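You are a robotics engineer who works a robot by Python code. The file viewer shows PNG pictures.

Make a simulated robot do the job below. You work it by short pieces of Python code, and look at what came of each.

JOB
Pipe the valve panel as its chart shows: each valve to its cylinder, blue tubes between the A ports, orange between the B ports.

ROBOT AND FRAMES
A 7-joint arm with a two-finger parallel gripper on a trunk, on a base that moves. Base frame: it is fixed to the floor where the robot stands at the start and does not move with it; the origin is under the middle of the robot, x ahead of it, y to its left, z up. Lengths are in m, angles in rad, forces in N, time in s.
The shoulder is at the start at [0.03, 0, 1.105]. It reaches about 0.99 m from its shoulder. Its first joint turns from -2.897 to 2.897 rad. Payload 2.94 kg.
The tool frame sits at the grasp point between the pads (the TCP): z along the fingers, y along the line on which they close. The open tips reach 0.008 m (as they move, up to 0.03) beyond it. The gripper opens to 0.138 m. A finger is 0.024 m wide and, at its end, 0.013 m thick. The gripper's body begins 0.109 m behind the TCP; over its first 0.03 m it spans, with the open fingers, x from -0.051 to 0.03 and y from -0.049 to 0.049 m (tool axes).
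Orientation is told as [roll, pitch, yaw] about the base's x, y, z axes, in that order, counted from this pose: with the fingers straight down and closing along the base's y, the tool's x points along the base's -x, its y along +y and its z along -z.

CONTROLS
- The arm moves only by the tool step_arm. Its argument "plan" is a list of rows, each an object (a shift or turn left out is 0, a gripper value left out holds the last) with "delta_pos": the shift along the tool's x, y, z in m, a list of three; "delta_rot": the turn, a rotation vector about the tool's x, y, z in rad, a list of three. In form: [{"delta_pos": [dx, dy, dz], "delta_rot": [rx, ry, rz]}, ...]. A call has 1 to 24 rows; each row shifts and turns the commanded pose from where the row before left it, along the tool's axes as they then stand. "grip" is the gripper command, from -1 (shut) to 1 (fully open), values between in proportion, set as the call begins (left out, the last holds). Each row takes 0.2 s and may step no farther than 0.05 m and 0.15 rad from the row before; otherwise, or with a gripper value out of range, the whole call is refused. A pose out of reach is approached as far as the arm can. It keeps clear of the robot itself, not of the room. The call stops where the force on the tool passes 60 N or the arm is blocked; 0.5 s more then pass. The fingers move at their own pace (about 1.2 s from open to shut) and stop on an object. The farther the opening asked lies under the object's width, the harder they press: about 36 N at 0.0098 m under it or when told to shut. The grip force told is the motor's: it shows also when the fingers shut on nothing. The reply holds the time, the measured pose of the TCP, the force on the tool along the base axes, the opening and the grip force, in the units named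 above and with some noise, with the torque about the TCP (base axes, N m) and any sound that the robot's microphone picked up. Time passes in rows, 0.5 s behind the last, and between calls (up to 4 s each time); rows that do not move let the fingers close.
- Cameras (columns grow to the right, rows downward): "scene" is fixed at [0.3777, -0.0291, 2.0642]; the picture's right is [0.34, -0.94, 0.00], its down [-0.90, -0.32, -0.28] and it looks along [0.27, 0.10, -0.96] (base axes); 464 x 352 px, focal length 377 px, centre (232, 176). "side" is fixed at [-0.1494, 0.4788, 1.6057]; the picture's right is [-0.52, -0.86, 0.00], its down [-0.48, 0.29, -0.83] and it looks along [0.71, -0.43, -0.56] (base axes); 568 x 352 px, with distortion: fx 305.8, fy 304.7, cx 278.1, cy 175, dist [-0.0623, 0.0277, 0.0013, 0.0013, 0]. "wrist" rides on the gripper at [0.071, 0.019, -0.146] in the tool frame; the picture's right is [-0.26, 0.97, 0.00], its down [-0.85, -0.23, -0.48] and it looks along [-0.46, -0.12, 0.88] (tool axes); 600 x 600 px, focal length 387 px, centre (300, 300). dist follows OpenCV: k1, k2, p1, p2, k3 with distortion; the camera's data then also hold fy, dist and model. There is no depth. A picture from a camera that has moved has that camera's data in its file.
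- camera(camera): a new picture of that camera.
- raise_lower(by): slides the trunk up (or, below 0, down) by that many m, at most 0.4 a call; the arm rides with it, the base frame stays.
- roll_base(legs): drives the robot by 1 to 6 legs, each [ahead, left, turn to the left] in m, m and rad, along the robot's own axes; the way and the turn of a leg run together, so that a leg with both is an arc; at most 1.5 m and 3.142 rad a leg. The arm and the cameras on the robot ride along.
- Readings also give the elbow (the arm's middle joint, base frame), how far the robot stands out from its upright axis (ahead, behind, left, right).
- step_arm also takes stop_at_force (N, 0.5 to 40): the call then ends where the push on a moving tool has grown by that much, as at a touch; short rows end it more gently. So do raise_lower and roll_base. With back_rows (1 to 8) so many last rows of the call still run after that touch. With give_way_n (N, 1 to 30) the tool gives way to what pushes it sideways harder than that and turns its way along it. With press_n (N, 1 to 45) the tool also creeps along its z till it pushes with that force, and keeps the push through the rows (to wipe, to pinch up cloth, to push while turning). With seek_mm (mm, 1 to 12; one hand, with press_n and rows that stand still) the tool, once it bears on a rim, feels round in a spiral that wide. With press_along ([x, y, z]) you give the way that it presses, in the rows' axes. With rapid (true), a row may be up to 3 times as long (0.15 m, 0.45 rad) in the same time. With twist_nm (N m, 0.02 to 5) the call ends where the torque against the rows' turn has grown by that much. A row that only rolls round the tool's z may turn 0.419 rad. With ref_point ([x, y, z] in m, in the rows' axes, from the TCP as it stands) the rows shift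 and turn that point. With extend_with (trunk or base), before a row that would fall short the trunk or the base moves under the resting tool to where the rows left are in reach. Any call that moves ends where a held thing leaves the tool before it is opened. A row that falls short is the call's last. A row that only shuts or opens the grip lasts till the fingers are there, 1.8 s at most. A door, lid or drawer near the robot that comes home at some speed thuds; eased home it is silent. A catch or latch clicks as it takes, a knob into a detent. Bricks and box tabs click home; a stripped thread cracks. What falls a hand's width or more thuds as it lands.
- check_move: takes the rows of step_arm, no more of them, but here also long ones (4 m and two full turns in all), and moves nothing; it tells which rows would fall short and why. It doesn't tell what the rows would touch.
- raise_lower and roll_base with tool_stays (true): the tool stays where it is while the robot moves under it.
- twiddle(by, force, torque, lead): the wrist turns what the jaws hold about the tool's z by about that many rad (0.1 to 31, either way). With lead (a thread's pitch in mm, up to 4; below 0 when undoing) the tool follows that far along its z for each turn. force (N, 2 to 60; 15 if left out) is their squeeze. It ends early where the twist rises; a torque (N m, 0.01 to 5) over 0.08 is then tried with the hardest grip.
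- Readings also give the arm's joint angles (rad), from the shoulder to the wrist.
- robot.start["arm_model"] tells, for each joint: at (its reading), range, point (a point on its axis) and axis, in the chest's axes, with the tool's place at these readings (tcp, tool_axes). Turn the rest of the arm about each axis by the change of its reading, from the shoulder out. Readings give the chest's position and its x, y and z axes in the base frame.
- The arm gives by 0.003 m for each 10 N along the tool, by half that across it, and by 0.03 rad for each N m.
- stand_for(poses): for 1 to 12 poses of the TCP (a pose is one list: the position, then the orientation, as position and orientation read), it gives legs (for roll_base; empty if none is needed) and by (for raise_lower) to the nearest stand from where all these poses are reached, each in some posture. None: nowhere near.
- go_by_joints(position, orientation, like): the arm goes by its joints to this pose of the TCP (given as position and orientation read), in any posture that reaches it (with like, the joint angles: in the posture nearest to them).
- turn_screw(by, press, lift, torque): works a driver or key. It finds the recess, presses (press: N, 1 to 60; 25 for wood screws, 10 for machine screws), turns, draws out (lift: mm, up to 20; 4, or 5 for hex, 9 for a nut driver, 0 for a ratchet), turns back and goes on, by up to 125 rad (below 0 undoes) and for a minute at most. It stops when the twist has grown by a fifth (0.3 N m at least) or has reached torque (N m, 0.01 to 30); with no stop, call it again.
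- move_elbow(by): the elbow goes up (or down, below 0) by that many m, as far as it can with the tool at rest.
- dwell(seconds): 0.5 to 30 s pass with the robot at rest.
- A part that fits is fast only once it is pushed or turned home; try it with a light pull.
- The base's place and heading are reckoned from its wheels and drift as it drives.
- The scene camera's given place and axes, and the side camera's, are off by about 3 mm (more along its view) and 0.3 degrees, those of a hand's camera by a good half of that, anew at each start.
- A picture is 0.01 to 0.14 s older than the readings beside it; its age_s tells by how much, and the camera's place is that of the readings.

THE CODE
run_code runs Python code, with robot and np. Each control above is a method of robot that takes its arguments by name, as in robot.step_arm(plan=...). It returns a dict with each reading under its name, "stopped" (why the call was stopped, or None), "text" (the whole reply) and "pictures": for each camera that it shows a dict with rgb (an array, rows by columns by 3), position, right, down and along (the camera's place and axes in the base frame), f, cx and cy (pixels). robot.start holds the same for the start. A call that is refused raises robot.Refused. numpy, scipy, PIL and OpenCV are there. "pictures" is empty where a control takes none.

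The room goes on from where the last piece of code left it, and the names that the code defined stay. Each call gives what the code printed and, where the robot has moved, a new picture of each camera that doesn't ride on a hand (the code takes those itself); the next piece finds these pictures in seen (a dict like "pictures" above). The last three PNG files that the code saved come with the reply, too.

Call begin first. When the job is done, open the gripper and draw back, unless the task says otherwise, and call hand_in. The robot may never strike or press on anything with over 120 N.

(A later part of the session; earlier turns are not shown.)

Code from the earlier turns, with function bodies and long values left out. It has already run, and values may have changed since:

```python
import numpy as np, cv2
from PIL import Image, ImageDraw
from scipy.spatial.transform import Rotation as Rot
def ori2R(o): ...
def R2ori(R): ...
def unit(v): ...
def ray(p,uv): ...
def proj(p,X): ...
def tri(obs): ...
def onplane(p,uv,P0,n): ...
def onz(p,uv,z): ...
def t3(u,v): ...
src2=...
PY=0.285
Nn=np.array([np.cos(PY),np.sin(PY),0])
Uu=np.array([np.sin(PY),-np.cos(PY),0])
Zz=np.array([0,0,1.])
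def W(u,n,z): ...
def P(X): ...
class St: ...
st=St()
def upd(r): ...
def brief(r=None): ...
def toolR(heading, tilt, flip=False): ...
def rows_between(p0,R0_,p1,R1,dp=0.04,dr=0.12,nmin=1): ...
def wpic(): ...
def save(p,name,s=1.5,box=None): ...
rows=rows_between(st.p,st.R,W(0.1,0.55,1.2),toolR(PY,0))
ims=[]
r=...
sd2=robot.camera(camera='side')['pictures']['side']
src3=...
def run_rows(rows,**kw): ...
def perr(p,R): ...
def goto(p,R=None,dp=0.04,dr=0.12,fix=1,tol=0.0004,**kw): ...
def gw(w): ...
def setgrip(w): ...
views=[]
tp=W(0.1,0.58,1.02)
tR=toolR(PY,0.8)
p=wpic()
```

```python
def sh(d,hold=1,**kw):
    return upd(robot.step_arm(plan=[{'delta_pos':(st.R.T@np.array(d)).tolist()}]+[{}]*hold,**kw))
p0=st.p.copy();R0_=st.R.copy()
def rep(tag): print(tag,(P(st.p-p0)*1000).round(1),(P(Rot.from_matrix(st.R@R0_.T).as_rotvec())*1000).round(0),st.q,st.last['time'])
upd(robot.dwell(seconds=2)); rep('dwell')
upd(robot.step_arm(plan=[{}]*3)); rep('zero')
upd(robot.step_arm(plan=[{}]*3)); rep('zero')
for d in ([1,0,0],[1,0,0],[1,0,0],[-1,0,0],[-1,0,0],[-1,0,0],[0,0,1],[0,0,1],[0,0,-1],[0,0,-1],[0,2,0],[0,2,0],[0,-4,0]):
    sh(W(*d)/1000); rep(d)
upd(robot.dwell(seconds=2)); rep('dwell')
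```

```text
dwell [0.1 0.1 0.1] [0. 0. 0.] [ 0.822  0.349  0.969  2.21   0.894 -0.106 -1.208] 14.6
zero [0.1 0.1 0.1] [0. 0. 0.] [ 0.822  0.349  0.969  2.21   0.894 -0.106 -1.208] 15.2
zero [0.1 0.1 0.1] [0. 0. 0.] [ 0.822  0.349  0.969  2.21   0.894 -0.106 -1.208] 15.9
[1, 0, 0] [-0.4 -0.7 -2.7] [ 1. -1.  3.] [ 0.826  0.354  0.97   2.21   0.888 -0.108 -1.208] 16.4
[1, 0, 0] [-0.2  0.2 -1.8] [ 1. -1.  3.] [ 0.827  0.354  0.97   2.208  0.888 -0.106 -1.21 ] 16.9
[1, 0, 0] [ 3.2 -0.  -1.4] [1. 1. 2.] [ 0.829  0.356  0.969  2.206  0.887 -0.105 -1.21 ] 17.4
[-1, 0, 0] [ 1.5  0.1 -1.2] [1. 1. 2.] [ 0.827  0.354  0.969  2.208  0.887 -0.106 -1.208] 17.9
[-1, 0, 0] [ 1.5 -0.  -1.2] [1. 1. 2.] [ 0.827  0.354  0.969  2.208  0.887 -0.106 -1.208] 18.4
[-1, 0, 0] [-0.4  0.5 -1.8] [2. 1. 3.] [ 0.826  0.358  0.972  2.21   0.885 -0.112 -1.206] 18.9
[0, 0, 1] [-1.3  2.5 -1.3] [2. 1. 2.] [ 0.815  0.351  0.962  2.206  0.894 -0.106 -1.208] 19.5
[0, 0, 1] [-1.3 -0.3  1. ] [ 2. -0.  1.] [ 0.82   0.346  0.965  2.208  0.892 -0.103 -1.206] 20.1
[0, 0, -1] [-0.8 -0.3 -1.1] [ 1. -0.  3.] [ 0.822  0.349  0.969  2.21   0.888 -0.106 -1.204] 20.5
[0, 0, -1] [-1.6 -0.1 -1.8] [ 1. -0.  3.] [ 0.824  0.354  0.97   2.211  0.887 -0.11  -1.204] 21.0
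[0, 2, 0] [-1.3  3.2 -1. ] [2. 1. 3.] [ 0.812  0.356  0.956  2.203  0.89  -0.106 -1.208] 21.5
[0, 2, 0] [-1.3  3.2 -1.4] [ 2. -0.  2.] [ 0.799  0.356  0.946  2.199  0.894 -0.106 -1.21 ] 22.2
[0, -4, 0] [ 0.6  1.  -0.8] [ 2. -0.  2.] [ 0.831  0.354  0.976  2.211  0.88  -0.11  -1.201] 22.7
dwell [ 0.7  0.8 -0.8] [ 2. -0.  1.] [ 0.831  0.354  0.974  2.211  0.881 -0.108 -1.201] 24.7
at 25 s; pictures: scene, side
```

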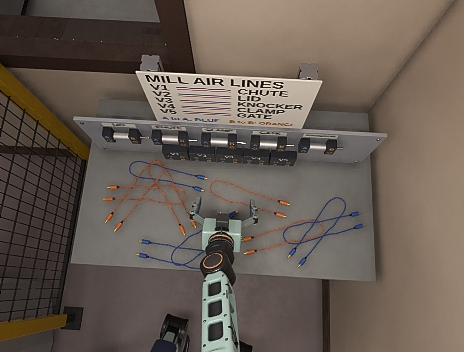

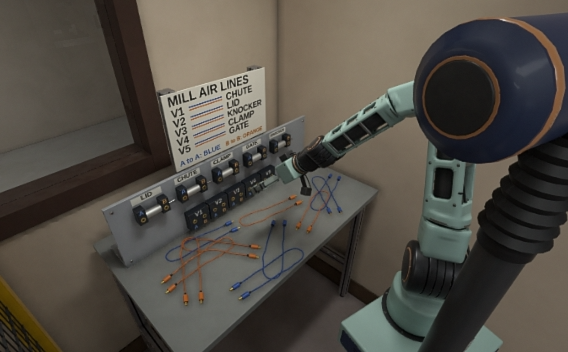

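```python
poses=[(-0.05,0.58,1.0,0.0,0.65),(-0.18,0.58,1.02,0.1,0.6),(-0.15,0.60,1.08,-0.35,0.5),(0.05,0.62,1.08,0.35,0.45),(0.1,0.63,0.97,0,0.55),(0.2,0.62,1.08,-0.4,0.45),(0.3,0.58,1.02,0,0.62),(0.36,0.6,1.05,0.25,0.55),(0.25,0.63,0.96,0.3,0.5),(0.0,0.63,0.96,-0.2,0.5)]
for u,n,z,dy,tl in poses:
    tp=W(u,n,z);tR=toolR(PY+dy,tl)
    c=robot.check_move(plan=rows_between(st.p,st.R,tp,tR))['text']
    if 'every row' not in c: print(u,n,z,c); continue
    goto(tp,tR,fix=0); upd(robot.dwell(seconds=0.6)); print(P(st.p),st.q,(perr(tp,tR)[0]*1000).round(1))
    views.append(wpic())
save(np.vstack([np.hstack([v['rgb'][:520] for v in views[i:i+3]]) for i in (1,4,7)]),'w',1)
```

```text
[-0.054   0.5796  0.9998] [ 0.274  0.349  0.822  2.121  1.859 -0.353 -1.845] [ 1.5 -3.7  0.2]
[-0.1761  0.5799  1.0189] [ 0.079  0.459  0.946  1.948  1.997 -0.607 -1.934] [-1.   3.8  1.1]
[-0.1511  0.5993  1.0795] [-0.035  0.499  0.918  1.637  2.206 -1.031 -1.812] [ 1.  -0.9  0.5]
[0.0485 0.6193 1.081 ] [ 0.792  0.819  1.463  1.646  2.251 -0.991 -2.988] [ 1.  -1.3 -1. ]
[0.0983 0.6309 0.9698] [ 0.754  0.808  1.18   1.864  1.864 -0.635 -2.375] [-0.4 -1.9  0.2]
[0.202  0.6165 1.0764] [ 0.829  0.709  1.255  1.588  2.147 -1.005 -2.393] [2.8 2.9 3.6]
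[0.2986 0.5822 1.0243] [ 1.239  0.967  1.417  1.744  2.063 -0.731 -2.991] [-1.7 -1.9 -4.3]
0.36 0.6 1.05 would fall short: row 1, 2, 3 (row 1: joint 7 at its end (1 is at the shoulder); short by 0.004 m and 0.017 rad; another posture of the arm reaches the last pose; with extend_with the robot looks for a place from which the rows are in reach)
0.25 0.63 0.96 would fall short: row 2, 3 (row 2: joint 7 at its end (1 is at the shoulder); short by 0.017 m and 0.052 rad; another posture of the arm reaches the last pose; with extend_with the robot looks for a place from which the rows are in reach)
[0.003  0.629  0.9574] [ 0.429  0.75   1.068  1.847  1.817 -0.773 -1.911] [0.1 3.1 2.6]
Traceback (most recent call last):
  File "code7", line 9, in <module>
    save(np.vstack([np.hstack([v['rgb'][:520] for v in views[i:i+3]]) for i in (1,4,7)]),'w',1)
         ~~~~~~~~~^^^^^^^^^^^^^^^^^^^^^^^^^^^^^^^^^^^^^^^^^^^^^^^^^^^^^^^^^^^^^^^^^^^^^^
ValueError: all the input array dimensions except for the concatenation axis must match exactly, but along dimension 1, the array at index 0 has size 1800 and the array at index 2 has size 1200
at 41 s; pictures: scene, side
```

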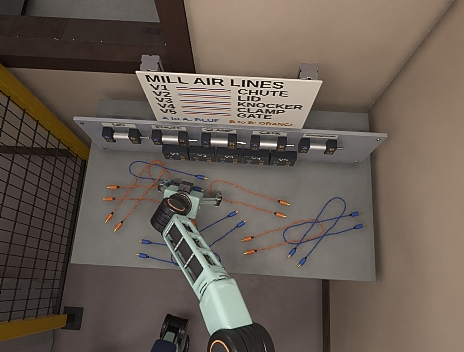

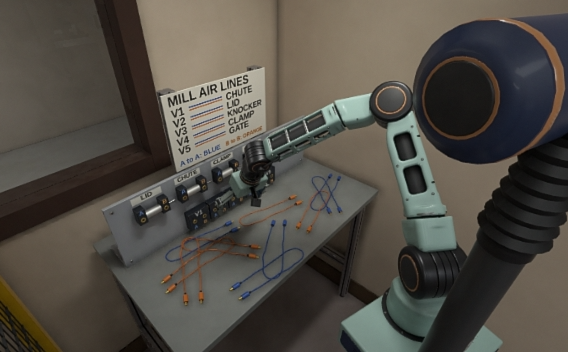

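```python
src4 = r'''
AM=robot.start['arm_model']; QAT=np.array(AM['at']); QR=np.array(AM['range']); APT=np.array(AM['point']); AAX=np.array([unit(a) for a in AM['axis']])
def fk(q,chest=None,full=False):
    chest=np.array(st.last['chest position'] if chest is None else chest)
    R=np.eye(3);t=np.zeros(3);pts=[];axs=[]
    for i in range(7):
        pts.append(R@APT[i]+t+chest);axs.append(R@AAX[i])
        Ri=Rot.from_rotvec(AAX[i]*(q[i]-QAT[i])).as_matrix()
        t=t+R@(APT[i]-Ri@APT[i]);R=R@Ri
    p=R@np.array(AM['tcp'])+t+chest; Rt=R@np.array(AM['tool_axes']).T
    return (p,Rt,np.array(pts),np.array(axs)) if full else (p,Rt)
def ik(p,R,q0,chest=None,qpref=None,it=80):
    q=np.array(q0,float)
    for k in range(it):
        pp,RR,pts,axs=fk(q,chest,True)
        e=np.r_[p-pp,0.3*Rot.from_matrix(R@RR.T).as_rotvec()]
        J=np.vstack([np.cross(axs,pp-pts).T,0.3*axs.T])
        Ji=J.T@np.linalg.inv(J@J.T+1e-4*np.eye(6))
        dq=Ji@e
        if k<it-15:
            g=np.zeros(7); g[2]=-0.3*(q[2]-(0 if qpref is None else qpref))
            dq+=(np.eye(7)-Ji@J)@g
        m=np.abs(dq).max()
        if m>0.3: dq*=0.3/m
        q=np.clip(q+dq,QR[:,0],QR[:,1])
    return q,np.linalg.norm(e)
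def montage(ims,nc,name,s=1):
    ims=[(i['rgb'] if isinstance(i,dict) else i) for i in ims]
    while len(ims)%nc: ims.append(np.zeros_like(ims[0]))
    save(np.vstack([np.hstack(ims[i:i+nc]) for i in range(0,len(ims),nc)]),name,s)
'''
open('/workdir/h4.py','w').write(src4); exec(src4)
pp,RR=fk(st.q); print(pp-st.p, Rot.from_matrix(RR@st.R.T).as_rotvec(), st.last['chest position'], st.last['trunk travel left (down, up)'])
montage([v['rgb'][:520] for v in views],3,'w')
for zc in (1.105,1.0,0.9,0.8):
    print('chest',zc)
    for tl in (0.45,0.6):
        for (u,n,z) in ((-0.08,0.735,0.87),(0.1,0.735,0.87),(0.28,0.735,0.87),(-0.28,0.735,1.0),(0.1,0.735,1.0),(0.42,0.735,1.0),(0.1,0.5,0.83)):
            q,e=ik(W(u,n,z),toolR(PY,tl),[0,0.5,0,1.3,0,1,0],[0,0,zc]); print(tl,u,n,z,q.round(2),round(e,4))
```

```text
[0.001  0.0001 0.0014] [ 0.0016 -0.0007 -0.0029] [0.0009, -0.0002, 1.1049] [-0.325, 0.129]
chest 1.105
0.45 -0.08 0.735 0.87 [-0.43  0.88  0.    1.36 -0.15  0.45  0.27] 0.0
0.45 0.1 0.735 0.87 [-0.13  0.88  0.    1.36  0.15  0.46 -0.27] 0.0
0.45 0.28 0.735 0.87 [ 0.15  1.03  0.    1.06  0.3   0.66 -0.64] 0.0
0.45 -0.28 0.735 1.0 [-0.74  0.92  0.    0.9  -0.24  0.93  0.56] 0.0
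0.45 0.1 0.735 1.0 [-0.13  0.71  0.    1.28  0.1   0.71 -0.22] 0.0
0.45 0.42 0.735 1.0 [ 0.32  1.21 -0.    0.33  0.26  1.22 -0.65] 0.018
0.45 0.1 0.5 0.83 [ 0.13  0.56  0.18  2.26 -0.28 -0.1   0.  ] 0.0
0.6 -0.08 0.735 0.87 [-0.47  0.84 -0.03  1.53 -0.36  0.19  0.5 ] 0.0
0.6 0.1 0.735 0.87 [-0.08  0.84  0.06  1.53  0.31  0.19 -0.46] 0.0
0.6 0.28 0.735 0.87 [ 0.18  0.97  0.01  1.25  0.61  0.44 -0.95] 0.0
0.6 -0.28 0.735 1.0 [-0.77  0.82 -0.    1.14 -0.43  0.68  0.75] 0.0
0.6 0.1 0.735 1.0 [-0.12  0.64  0.    1.47  0.21  0.45 -0.33] 0.0
0.6 0.42 0.735 1.0 [ 0.36  1.11  0.    0.59  0.42  0.98 -0.79] 0.0
0.6 0.1 0.5 0.83 [ 0.    0.57  0.01  2.36 -0.41 -0.4   0.14] 0.0
chest 1.0
0.45 -0.08 0.735 0.87 [-0.43  0.74  0.    1.31 -0.11  0.66  0.22] 0.0
0.45 0.1 0.735 0.87 [-0.13  0.74  0.    1.3   0.11  0.66 -0.23] 0.0
0.45 0.28 0.735 0.87 [ 0.15  0.91  0.    0.99  0.25  0.85 -0.56] 0.0
0.45 -0.28 0.735 1.0 [-0.74  0.92  0.    0.59 -0.21  1.23  0.49] 0.0
0.45 0.1 0.735 1.0 [-0.13  0.65  0.    1.08  0.08  0.97 -0.19] 0.0
0.45 0.42 0.735 1.0 [ 0.32  1.16  0.    0.17  0.24  1.4  -0.59] 0.0404
0.45 0.1 0.5 0.83 [-0.03  0.27  0.    2.24  0.52  0.22 -0.73] 0.0
0.6 -0.08 0.735 0.87 [-0.44  0.67 -0.    1.49 -0.23  0.39  0.35] 0.0
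0.6 0.1 0.735 0.87 [-0.12  0.67  0.    1.49  0.24  0.4  -0.36] 0.0
0.6 0.28 0.735 0.87 [ 0.17  0.82  0.    1.21  0.45  0.61 -0.76] 0.0
0.6 -0.28 0.735 1.0 [-0.77  0.76  0.    0.95 -0.34  0.92  0.62] 0.0
0.6 0.1 0.735 1.0 [-0.12  0.54  0.    1.32  0.14  0.69 -0.25] 0.0
0.6 0.42 0.735 1.0 [ 0.35  1.09  0.    0.33  0.36  1.23 -0.67] 0.0123
0.6 0.1 0.5 0.83 [ 0.48  0.29  0.53  2.36 -0.42 -0.05  0.13] 0.0
chest 0.9
0.45 -0.08 0.735 0.87 [-0.43  0.65  0.    1.16 -0.08  0.89  0.19] 0.0
0.45 0.1 0.735 0.87 [-0.13  0.66  0.    1.15  0.09  0.89 -0.19] 0.0
0.45 0.28 0.735 0.87 [ 0.15  0.86  0.    0.78  0.21  1.09 -0.49] 0.0
0.45 -0.28 0.735 1.0 [-0.74  0.86 -0.    0.46 -0.19  1.39  0.44] 0.0227
0.45 0.1 0.735 1.0 [-0.13  0.69  0.    0.73  0.07  1.28 -0.16] 0.0
0.45 0.42 0.735 1.0 [ 0.33  1.07  0.03  0.1   0.2   1.55 -0.55] 0.0762
0.45 0.1 0.5 0.83 [-0.03  0.08  0.    2.13  0.23  0.51 -0.43] 0.0
0.6 -0.08 0.735 0.87 [-0.44  0.56  0.    1.37 -0.15  0.62  0.26] 0.0
0.6 0.1 0.735 0.87 [-0.12  0.56  0.    1.37  0.16  0.62 -0.27] 0.0
0.6 0.28 0.735 0.87 [ 0.17  0.74  0.    1.07  0.35  0.81 -0.63] 0.0
0.6 -0.28 0.735 1.0 [-0.77  0.83  0.    0.54 -0.28  1.25  0.5 ] 0.0
0.6 0.1 0.735 1.0 [-0.12  0.52  0.    1.06  0.11  0.97 -0.2 ] 0.0
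0.6 0.42 0.735 1.0 [ 0.35  1.05  0.    0.17  0.33  1.38 -0.6 ] 0.0432
0.6 0.1 0.5 0.83 [-0.    0.03  0.    2.26  0.53  0.31 -0.75] 0.0
chest 0.8
0.45 -0.08 0.735 0.87 [-0.43  0.66  0.    0.87 -0.07  1.17  0.16] 0.0
0.45 0.1 0.735 0.87 [-0.13  0.66  0.    0.87  0.07  1.17 -0.17] 0.0
0.45 0.28 0.735 0.87 [ 0.15  1.08 -0.    0.08  0.18  1.56 -0.39] 0.0071
0.45 -0.28 0.735 1.0 [-0.74  0.79  0.03  0.37 -0.21  1.54  0.42] 0.0712
0.45 0.1 0.735 1.0 [-0.13  0.88  0.    0.1   0.06  1.7  -0.13] 0.0293
0.45 0.42 0.735 1.0 [ 0.33  0.96  0.06  0.1   0.17  1.63 -0.52] 0.1186
0.45 0.1 0.5 0.83 [-0.03 -0.03  0.    1.94  0.15  0.79 -0.34] 0.0
0.6 -0.08 0.735 0.87 [-0.44  0.52  0.    1.15 -0.12  0.88  0.21] 0.0
0.6 0.1 0.735 0.87 [-0.12  0.52  0.    1.15  0.12  0.88 -0.21] 0.0
0.6 0.28 0.735 0.87 [ 0.17  0.74  0.    0.78  0.28  1.09 -0.52] 0.0
0.6 -0.28 0.735 1.0 [-0.77  0.75 -0.    0.46 -0.26  1.36  0.45] 0.0344
0.6 0.1 0.735 1.0 [-0.12  0.66  0.    0.53  0.09  1.36 -0.16] 0.0
0.6 0.42 0.735 1.0 [ 0.35  0.97  0.06  0.1   0.25  1.52 -0.54] 0.0881
0.6 0.1 0.5 0.83 [-0.   -0.11  0.    2.08  0.28  0.6  -0.47] 0.0
at 41 s; pictures: w.png
```

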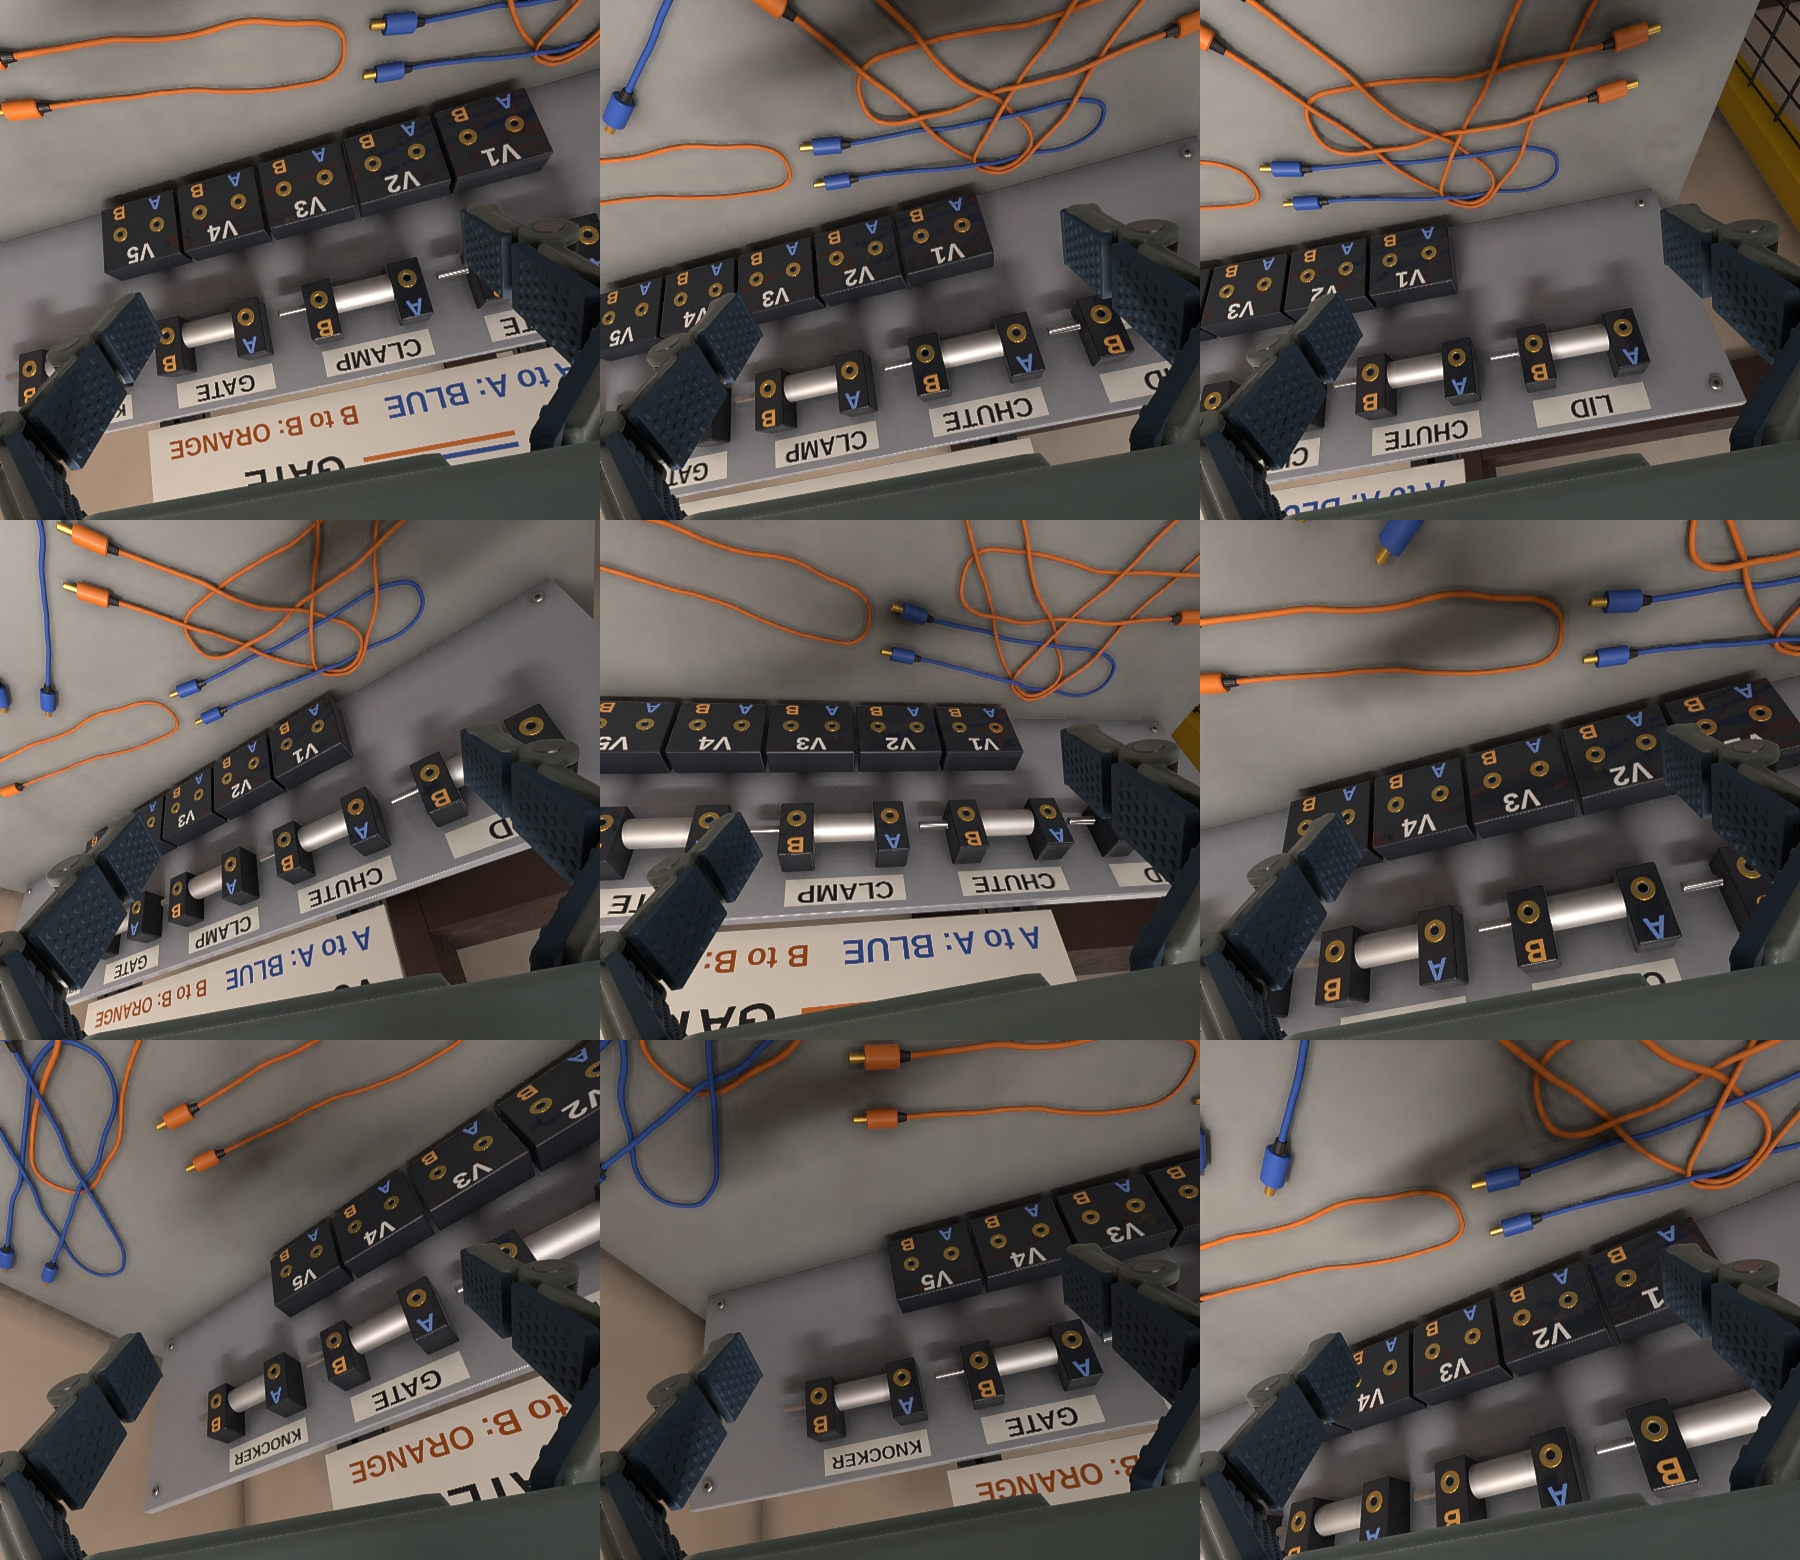

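```python
def t2(u,v): return ((u+.5)/2-.5,(v+.5)/2-.5)
for nm,a,b in (('V4A',(476,403),(1440,794)),('CLA',(814,555),(1642,888)),('CLB',(637,598),(1528,912)),('GA',(491,633),(1434,930))):
    X,e=tri([(views[0],t2(*a)),(views[5],(b[0]-1200,b[1]-520))]); print(nm,P(X),e)
for nm,vi,a,vj,b in (('V1A',0,t2(1028,247),2,(1429-1200,252)),('V5B',0,t2(240,468),7,(911-600,1264-1040)),('KNB',0,t2(59,737),7,(819-600,1395-1040)),('CHA',0,t2(1176,469),2,(1457-1200,357))):
    X,e=tri([(views[vi],a),(views[vj],b)]); print(nm,P(X),e)
def rect(p,n,u0,u1,z0,z1,res=0.0005):
    us=np.arange(u0,u1,res);zs=np.arange(z1,z0,-res)
    UU,ZZ=np.meshgrid(us,zs)
    X=UU[...,None]*Uu+n*Nn+ZZ[...,None]*Zz
    uv=proj(p,X.reshape(-1,3)).reshape(*UU.shape,2).astype(np.float32)
    return cv2.remap(p['rgb'],uv[...,0],uv[...,1],cv2.INTER_CUBIC)
montage([rect(views[i],0.765,-0.33,0.52,0.8,1.04) for i in (0,2,7)],1,'w')
```

```text
V4A [0.1711 0.7757 0.8463] [0.0012 0.0012]
CLA [0.0156 0.8379 0.9522] [0.0007 0.0007]
CLB [0.1104 0.784  0.9685] [0.0016 0.0016]
GA [0.173  0.7464 0.9792] [0.0013 0.0013]
V1A [-0.1031  0.7634  0.8537] [0.0008 0.0008]
V5B [0.2994 0.7648 0.8533] [0.0012 0.0012]
KNB [0.4073 0.7631 0.9743] [0.0007 0.0007]
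CHA [-0.1224  0.7631  0.9745] [0.0014 0.0014]
at 41 s; pictures: w.png
```

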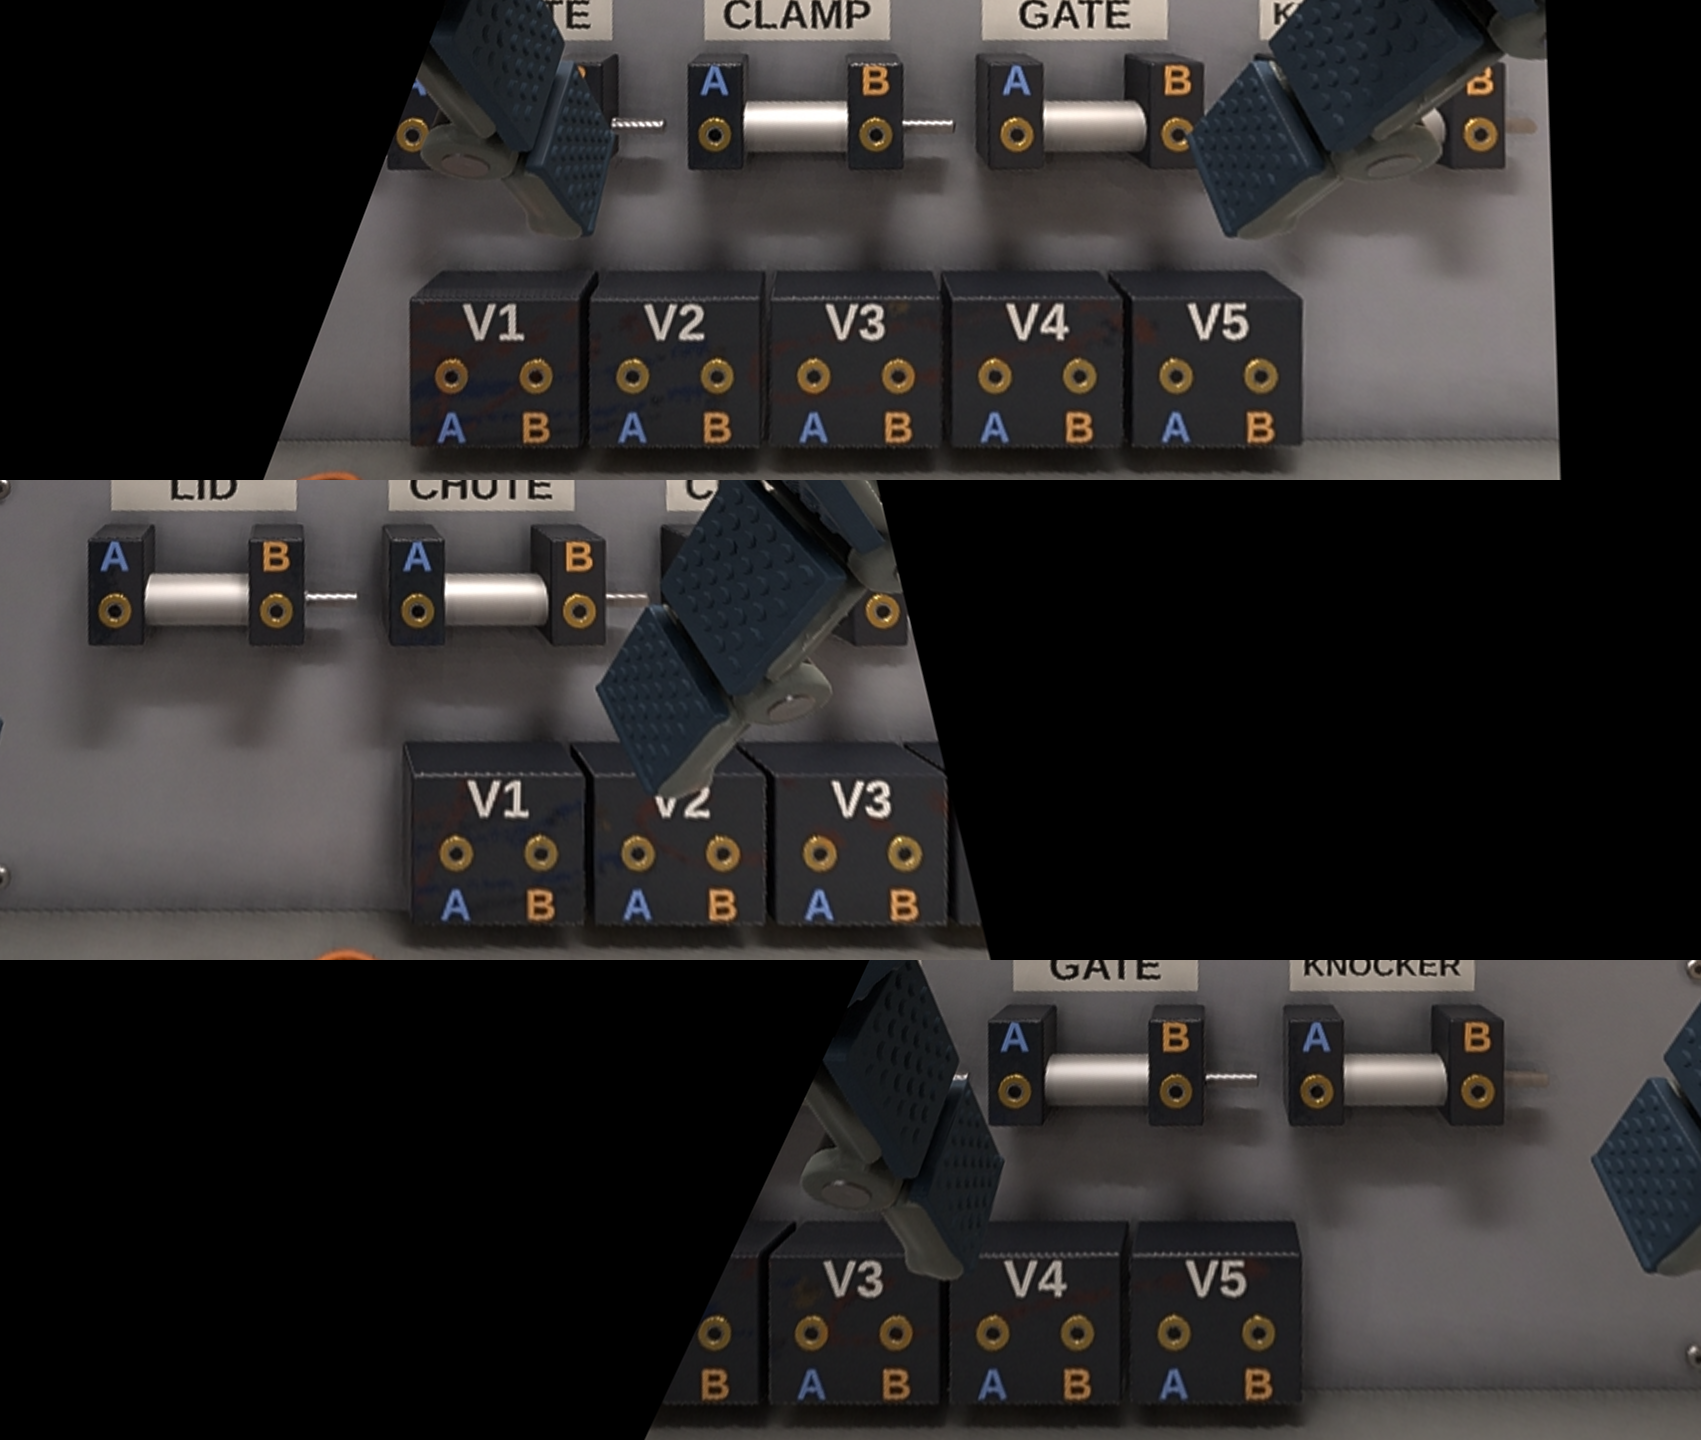

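```python
from scipy.optimize import least_squares
from scipy import ndimage as ndi
CYL=['LID','CHUTE','CLAMP','GATE','KNOCKER']
PORT={}
for i in range(5):
    for s,d in (('A',-0.021),('B',0.021)): PORT[f'V{i+1}{s}']=W(0.098+(i-2)*0.09+d,0.764,0.853)
    for s,d in (('A',-0.07),('B',0.01)): PORT[CYL[i]+s]=W(0.098+(i-2)*0.15+d,0.764,0.974)
def ring(p,X,half=0.016,res=0.00025,dbg=False):
    u,n,z=P(X); uv=proj(p,X)
    if (X-p['position'])@p['along']<0.05 or not(12<uv[0]<588 and 12<uv[1]<560): return None
    im=rect(p,n,u-half,u+half,z-half,z+half,res).astype(float)
    g=np.clip(im[...,0]*0.6+im[...,1]*0.4-im[...,2],0,None)
    k=int(0.0095/res); yy,xx=np.mgrid[-k:k+1,-k:k+1]; rr=np.hypot(xx,yy)*res
    T=((rr<0.0082)&(rr>0.0045)).astype(np.float32)
    m=cv2.matchTemplate(g.astype(np.float32),T,cv2.TM_CCOEFF_NORMED)
    j,i=np.unravel_index(m.argmax(),m.shape); sc_=m.max()
    if sc_<0.6: return None
    c=np.array([i+k,j+k],float)
    gg=im[...,0]*0.6+im[...,1]*0.4-0.3*im[...,2]
    th=np.linspace(0,2*np.pi,48,endpoint=False); rs=np.arange(0.0062,0.0112,0.0001)/res
    for it in range(2):
        pts=[]
        for t in th:
            pr=ndi.map_coordinates(gg,[c[1]+rs*np.sin(t),c[0]+rs*np.cos(t)],order=1,mode='nearest')
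            hi=pr[:12].max();lo=pr[-8:].mean()
            if hi-lo<20: continue
            idx=np.where(pr>(hi+lo)/2)[0][-1]
            if idx>=len(rs)-1: continue
            r_=rs[idx]+(pr[idx]-(hi+lo)/2)/(pr[idx]-pr[idx+1])*(rs[1]-rs[0])
            pts.append(c+r_*np.array([np.cos(t),np.sin(t)]))
        if len(pts)<40: return None
        pts=np.array(pts)
        s=least_squares(lambda a:np.hypot(*(pts-a[:2]).T)-a[2],[*c,0.008/res],loss='soft_l1'); c=s.x[:2]
    Xm=W(u-half+c[0]*res,n,z+half-c[1]*res)
    return proj(p,Xm),Xm,s.x[2]*res,np.std(s.fun)*res,sc_
obs=[]
for vi,p in enumerate(views):
    out=[]
    for k,X in PORT.items():
        r_=ring(p,X)
        if r_ and r_[3]<0.0006: obs.append((vi,k,r_[0])); out.append((k,(P(r_[1]-X)*1000)[[0,2]].round(1).tolist(),round(r_[2]*1000,1)))
    print(vi,out)
names=list(PORT)
def camfix(p,x):
    q=dict(p); C=np.stack([p['right'],p['down'],p['along']],1)
    C2=C@Rot.from_rotvec(x[3:6]).as_matrix()
    q['position']=p['position']+C@x[:3]; q['right'],q['down'],q['along']=C2.T
    return q
def res_(x):
    vs=[camfix(p,x[:6]) for p in views]; Xs=x[6:].reshape(-1,3)
    return np.r_[np.concatenate([proj(vs[vi],Xs[names.index(k)])-uv for vi,k,uv in obs]),x[:3]/0.002*0.3,x[3:6]/0.003*0.3,(Xs-np.array([PORT[k] for k in names])).ravel()/0.02*0.3]
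s=least_squares(res_,np.r_[np.zeros(6),np.array([PORT[k] for k in names]).ravel()],x_scale=0.001)
print(s.x[:6]); rr=s.fun[:2*len(obs)].reshape(-1,2); print('rms',rr.std())
for vi in range(len(views)): m=[i for i,o in enumerate(obs) if o[0]==vi]; print(vi,rr[m].mean(0).round(2),rr[m].std(0).round(2))
for k,X in zip(names,s.x[6:].reshape(-1,3)): print(k,P(X))
```

```text
0 [('V1A', [-0.9, -0.3], np.float64(8.3)), ('V1B', [-0.8, -0.4], np.float64(8.3)), ('V2A', [-0.6, -0.3], np.float64(8.3)), ('V2B', [-0.5, -0.3], np.float64(8.3)), ('CHUTEA', [-1.4, -0.8], np.float64(8.1)), ('V3A', [-0.3, -0.3], np.float64(8.3)), ('V3B', [-0.2, -0.3], np.float64(8.3)), ('CLAMPA', [-0.7, -0.8], np.float64(8.2)), ('CLAMPB', [-0.4, -0.8], np.float64(8.2)), ('V4A', [-0.0, -0.3], np.float64(8.3)), ('V4B', [0.2, -0.2], np.float64(8.3)), ('GATEA', [-0.1, -0.8], np.float64(8.3)), ('GATEB', [0.1, -0.7], np.float64(8.2)), ('V5A', [0.3, -0.2], np.float64(8.3)), ('V5B', [0.5, -0.1], np.float64(8.3)), ('KNOCKERB', [1.0, -0.7], np.float64(8.3))]
1 [('V1A', [1.0, 0.5], np.float64(8.3)), ('V1B', [1.1, 0.5], np.float64(8.3)), ('LIDB', [0.6, -0.1], np.float64(8.2)), ('V2A', [1.3, 0.6], np.float64(8.3)), ('V2B', [1.4, 0.5], np.float64(8.3)), ('CHUTEA', [0.8, -0.1], np.float64(8.2)), ('CHUTEB', [1.0, 0.0], np.float64(8.2)), ('V3A', [1.6, 0.5], np.float64(8.3)), ('V3B', [1.8, 0.6], np.float64(8.3)), ('CLAMPA', [1.2, -0.0], np.float64(8.2)), ('CLAMPB', [1.5, 0.1], np.float64(8.3)), ('V4A', [1.9, 0.6], np.float64(8.3)), ('V4B', [2.2, 0.6], np.float64(8.3)), ('V5A', [2.4, 0.7], np.float64(8.4))]
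2 [('V1A', [0.6, 1.2], np.float64(8.3)), ('V1B', [0.8, 1.3], np.float64(8.4)), ('LIDA', [-0.5, 1.3], np.float64(8.3)), ('LIDB', [-0.0, 1.2], np.float64(8.3)), ('V2A', [1.2, 1.2], np.float64(8.3)), ('V2B', [1.6, 1.1], np.float64(8.3)), ('CHUTEA', [0.4, 1.2], np.float64(8.3)), ('CHUTEB', [1.0, 1.0], np.float64(8.3)), ('V3A', [1.9, 1.1], np.float64(8.3)), ('V3B', [2.2, 1.1], np.float64(8.4)), ('CLAMPB', [2.2, 0.9], np.float64(8.3))]
3 [('V1A', [-0.2, 1.9], np.float64(8.3)), ('V1B', [-0.1, 1.9], np.float64(8.3)), ('LIDA', [-0.5, 1.2], np.float64(8.2)), ('LIDB', [-0.3, 1.1], np.float64(8.2)), ('V2A', [0.1, 2.0], np.float64(8.4)), ('V2B', [0.0, 1.9], np.float64(8.4)), ('CHUTEA', [-0.1, 1.1], np.float64(8.3)), ('CHUTEB', [0.2, 1.0], np.float64(8.3)), ('V3A', [0.2, 1.8], np.float64(8.4)), ('V3B', [0.3, 1.7], np.float64(8.5)), ('CLAMPA', [0.3, 0.9], np.float64(8.4)), ('CLAMPB', [0.6, 0.8], np.float64(8.3)), ('V4A', [0.2, 1.6], np.float64(8.2)), ('GATEA', [0.8, 0.9], np.float64(8.3))]
4 [('V1A', [0.7, 3.1], np.float64(8.3)), ('V1B', [0.8, 2.8], np.float64(8.4)), ('V2A', [0.9, 3.0], np.float64(8.4)), ('V2B', [0.9, 2.7], np.float64(8.3)), ('CHUTEA', [0.6, 2.0], np.float64(8.3)), ('CHUTEB', [0.8, 1.9], np.float64(8.3)), ('V3A', [0.9, 2.7], np.float64(8.4)), ('V3B', [1.0, 2.7], np.float64(8.3)), ('CLAMPA', [1.0, 1.7], np.float64(8.3)), ('CLAMPB', [1.2, 1.6], np.float64(8.2)), ('V4A', [1.1, 2.5], np.float64(8.3)), ('V4B', [1.1, 2.5], np.float64(8.3)), ('V5A', [1.2, 2.3], np.float64(8.3))]
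5 [('V1A', [0.0, 1.9], np.float64(8.3)), ('V2A', [0.5, 1.8], np.float64(8.3)), ('V2B', [0.7, 1.7], np.float64(8.3)), ('V3A', [0.9, 1.7], np.float64(8.3)), ('V3B', [1.2, 1.7], np.float64(8.3)), ('CLAMPA', [0.6, 1.5], np.float64(8.2)), ('CLAMPB', [1.0, 1.5], np.float64(8.2)), ('V4A', [1.5, 1.6], np.float64(8.3)), ('V4B', [1.8, 1.6], np.float64(8.3)), ('GATEA', [1.5, 1.4], np.float64(8.2)), ('GATEB', [2.2, 1.3], np.float64(8.3))]
6 [('V2B', [-1.7, -1.1], np.float64(8.3)), ('V3A', [-1.3, -1.0], np.float64(8.4)), ('V3B', [-1.0, -0.9], np.float64(8.3)), ('V4A', [-0.6, -0.8], np.float64(8.4)), ('V4B', [-0.3, -0.8], np.float64(8.3)), ('GATEA', [-0.7, -0.9], np.float64(8.3)), ('GATEB', [0.0, -0.8], np.float64(8.3)), ('V5A', [0.1, -0.7], np.float64(8.4)), ('V5B', [0.5, -0.8], np.float64(8.4)), ('KNOCKERA', [0.6, -0.7], np.float64(8.3)), ('KNOCKERB', [1.3, -0.7], np.float64(8.3))]
7 [('V2B', [-1.1, 1.4], np.float64(8.3)), ('V3A', [-0.8, 1.4], np.float64(8.3)), ('V3B', [-0.7, 1.4], np.float64(8.3)), ('V4A', [-0.5, 1.4], np.float64(8.3)), ('V4B', [-0.3, 1.4], np.float64(8.3)), ('GATEA', [-0.5, 0.9], np.float64(8.3)), ('GATEB', [-0.2, 1.0], np.float64(8.2)), ('V5A', [-0.2, 1.5], np.float64(8.3)), ('V5B', [-0.0, 1.4], np.float64(8.3)), ('KNOCKERA', [-0.0, 0.9], np.float64(8.3)), ('KNOCKERB', [0.3, 0.9], np.float64(8.2))]
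8 [('V1B', [0.1, 1.3], np.float64(8.3)), ('V2A', [0.4, 1.3], np.float64(8.3)), ('V2B', [0.7, 1.3], np.float64(8.3)), ('CHUTEB', [-0.0, 1.2], np.float64(8.2)), ('V3A', [1.0, 1.4], np.float64(8.3)), ('V3B', [1.2, 1.4], np.float64(8.3)), ('CLAMPA', [0.4, 1.2], np.float64(8.2)), ('CLAMPB', [1.0, 1.3], np.float64(8.2)), ('V4A', [1.4, 1.6], np.float64(8.4)), ('GATEA', [1.4, 1.3], np.float64(8.3)), ('GATEB', [1.9, 1.4], np.float64(8.3))]
[ 0.0039 -0.0029  0.0047  0.0004 -0.0039 -0.0005]
rms 0.4458758818686275
0 [-0.62  0.55] [0.36 0.28]
1 [0.36 0.33] [0.23 0.14]
2 [-0.12 -0.  ] [0.52 0.32]
3 [-0.16 -0.43] [0.36 0.15]
4 [-0.14 -0.01] [0.34 0.06]
5 [ 0.32 -0.5 ] [0.21 0.1 ]
6 [0.42 0.54] [0.23 0.18]
7 [ 0.15 -0.51] [0.1  0.11]
8 [-0.11 -0.14] [0.12 0.13]
V1A [-0.1048  0.7663  0.8505]
V1B [-0.0629  0.7659  0.8506]
LIDA [-0.2739  0.7654  0.9716]
LIDB [-0.1942  0.7687  0.9695]
V2A [-0.0149  0.7657  0.8508]
V2B [0.0272 0.7655 0.8508]
CHUTEA [-0.1242  0.7662  0.9705]
CHUTEB [-0.0442  0.7657  0.9708]
V3A [0.0751 0.7652 0.851 ]
V3B [0.117  0.7649 0.8513]
CLAMPA [0.0257 0.7657 0.9708]
CLAMPB [0.1056 0.7649 0.9712]
V4A [0.1648 0.765  0.8512]
V4B [0.2067 0.7645 0.8515]
GATEA [0.1754 0.7649 0.9711]
GATEB [0.255  0.7643 0.9714]
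V5A [0.2544 0.7644 0.8515]
V5B [0.2963 0.7652 0.8509]
KNOCKERA [0.3246 0.7637 0.9716]
KNOCKERB [0.4047 0.765  0.9709]
at 41 s; pictures: none, as the robot has not moved
```

```python
src5 = r'''
def gj(p,R,q0=None):
    q,e=ik(p,R,[0,0.5,0,1.3,0,1,0] if q0 is None else q0)
    r=upd(robot.go_by_joints(position=list(map(float,p)),orientation=R2ori(R).tolist(),like=q.tolist()))
    if r['stopped']: print('STOPPED',r['stopped'])
    return r
def topdown(p,u0=-0.45,u1=0.65,n0=0.36,n1=0.82,z=0.797,res=0.0006):
    UU,NN=np.meshgrid(np.arange(u0,u1,res),np.arange(n1,n0,-res))
    X=UU[...,None]*Uu+NN[...,None]*Nn+z*Zz
    uv=proj(p,X.reshape(-1,3)).reshape(*UU.shape,2).astype(np.float32)
    return cv2.remap(p['rgb'],uv[...,0],uv[...,1],cv2.INTER_CUBIC),uv
'''
open('/workdir/h5.py','w').write(src5); exec(src5)
goto(W(0.05,0.55,1.12),toolR(PY,0.4),fix=0); brief()
gj(W(0.1,0.55,1.1),toolR(PY,0.0)); brief()
goto(W(0.1,0.55,1.0),toolR(PY,-0.1),fix=0); brief()
fp=[]
for w in (0.138,0.1,0.06,0.03,0.016):
    setgrip(w); upd(robot.dwell(seconds=0.5)); p=wpic(); p['w']=st.last['grip_width']; fp.append(p); print(p['w'])
setgrip(0.138)
montage([np.array(Image.fromarray(fp[0]['rgb']).crop(b).resize((900,900),Image.LANCZOS)) for b in ((60,270,180,390),(430,190,550,310))],2,'w')
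montage([np.array(Image.fromarray(fp[i]['rgb']).crop((225,205,375,355)).resize((900,900),Image.LANCZOS)) for i in (3,4)],2,'w2')
save(fp[0],'w3',2)
```

```text
t 42.9 P [0.048  0.5491 1.12  ] ori [0.0, -0.405, 0.282] F [ 0.5 -0.4  0. ] w 0.1379 gf 0.0 q [0.981, 0.623, 1.634, 1.81, 2.293, -1.063, -2.571] stop None ["joints allow a turn about the tool's z of: [5.934, -0.524]"]
t 47.8 P [0.1001 0.5492 1.0995] ori [0.0, 0.002, 0.284] F [ 0.3  0.4 -0.9] w 0.1379 gf 0.1 q [-0.094, 0.429, 0.024, 1.372, -0.01, 1.342, -0.166] stop None []
t 49.0 P [0.1013 0.551  1.    ] ori [-0.006, 0.101, 0.285] F [-1.2 -0.5 -0.8] w 0.1379 gf 0.1 q [-0.108, 0.579, 0.019, 1.429, -0.033, 1.23, -0.148] stop None ["joints allow a turn about the tool's z of: [3.84, -3.491]"]
0.1379
0.1001
0.0601
0.0297
0.016
at 56 s; pictures: scene, side, w.png, w2.png, w3.png
```

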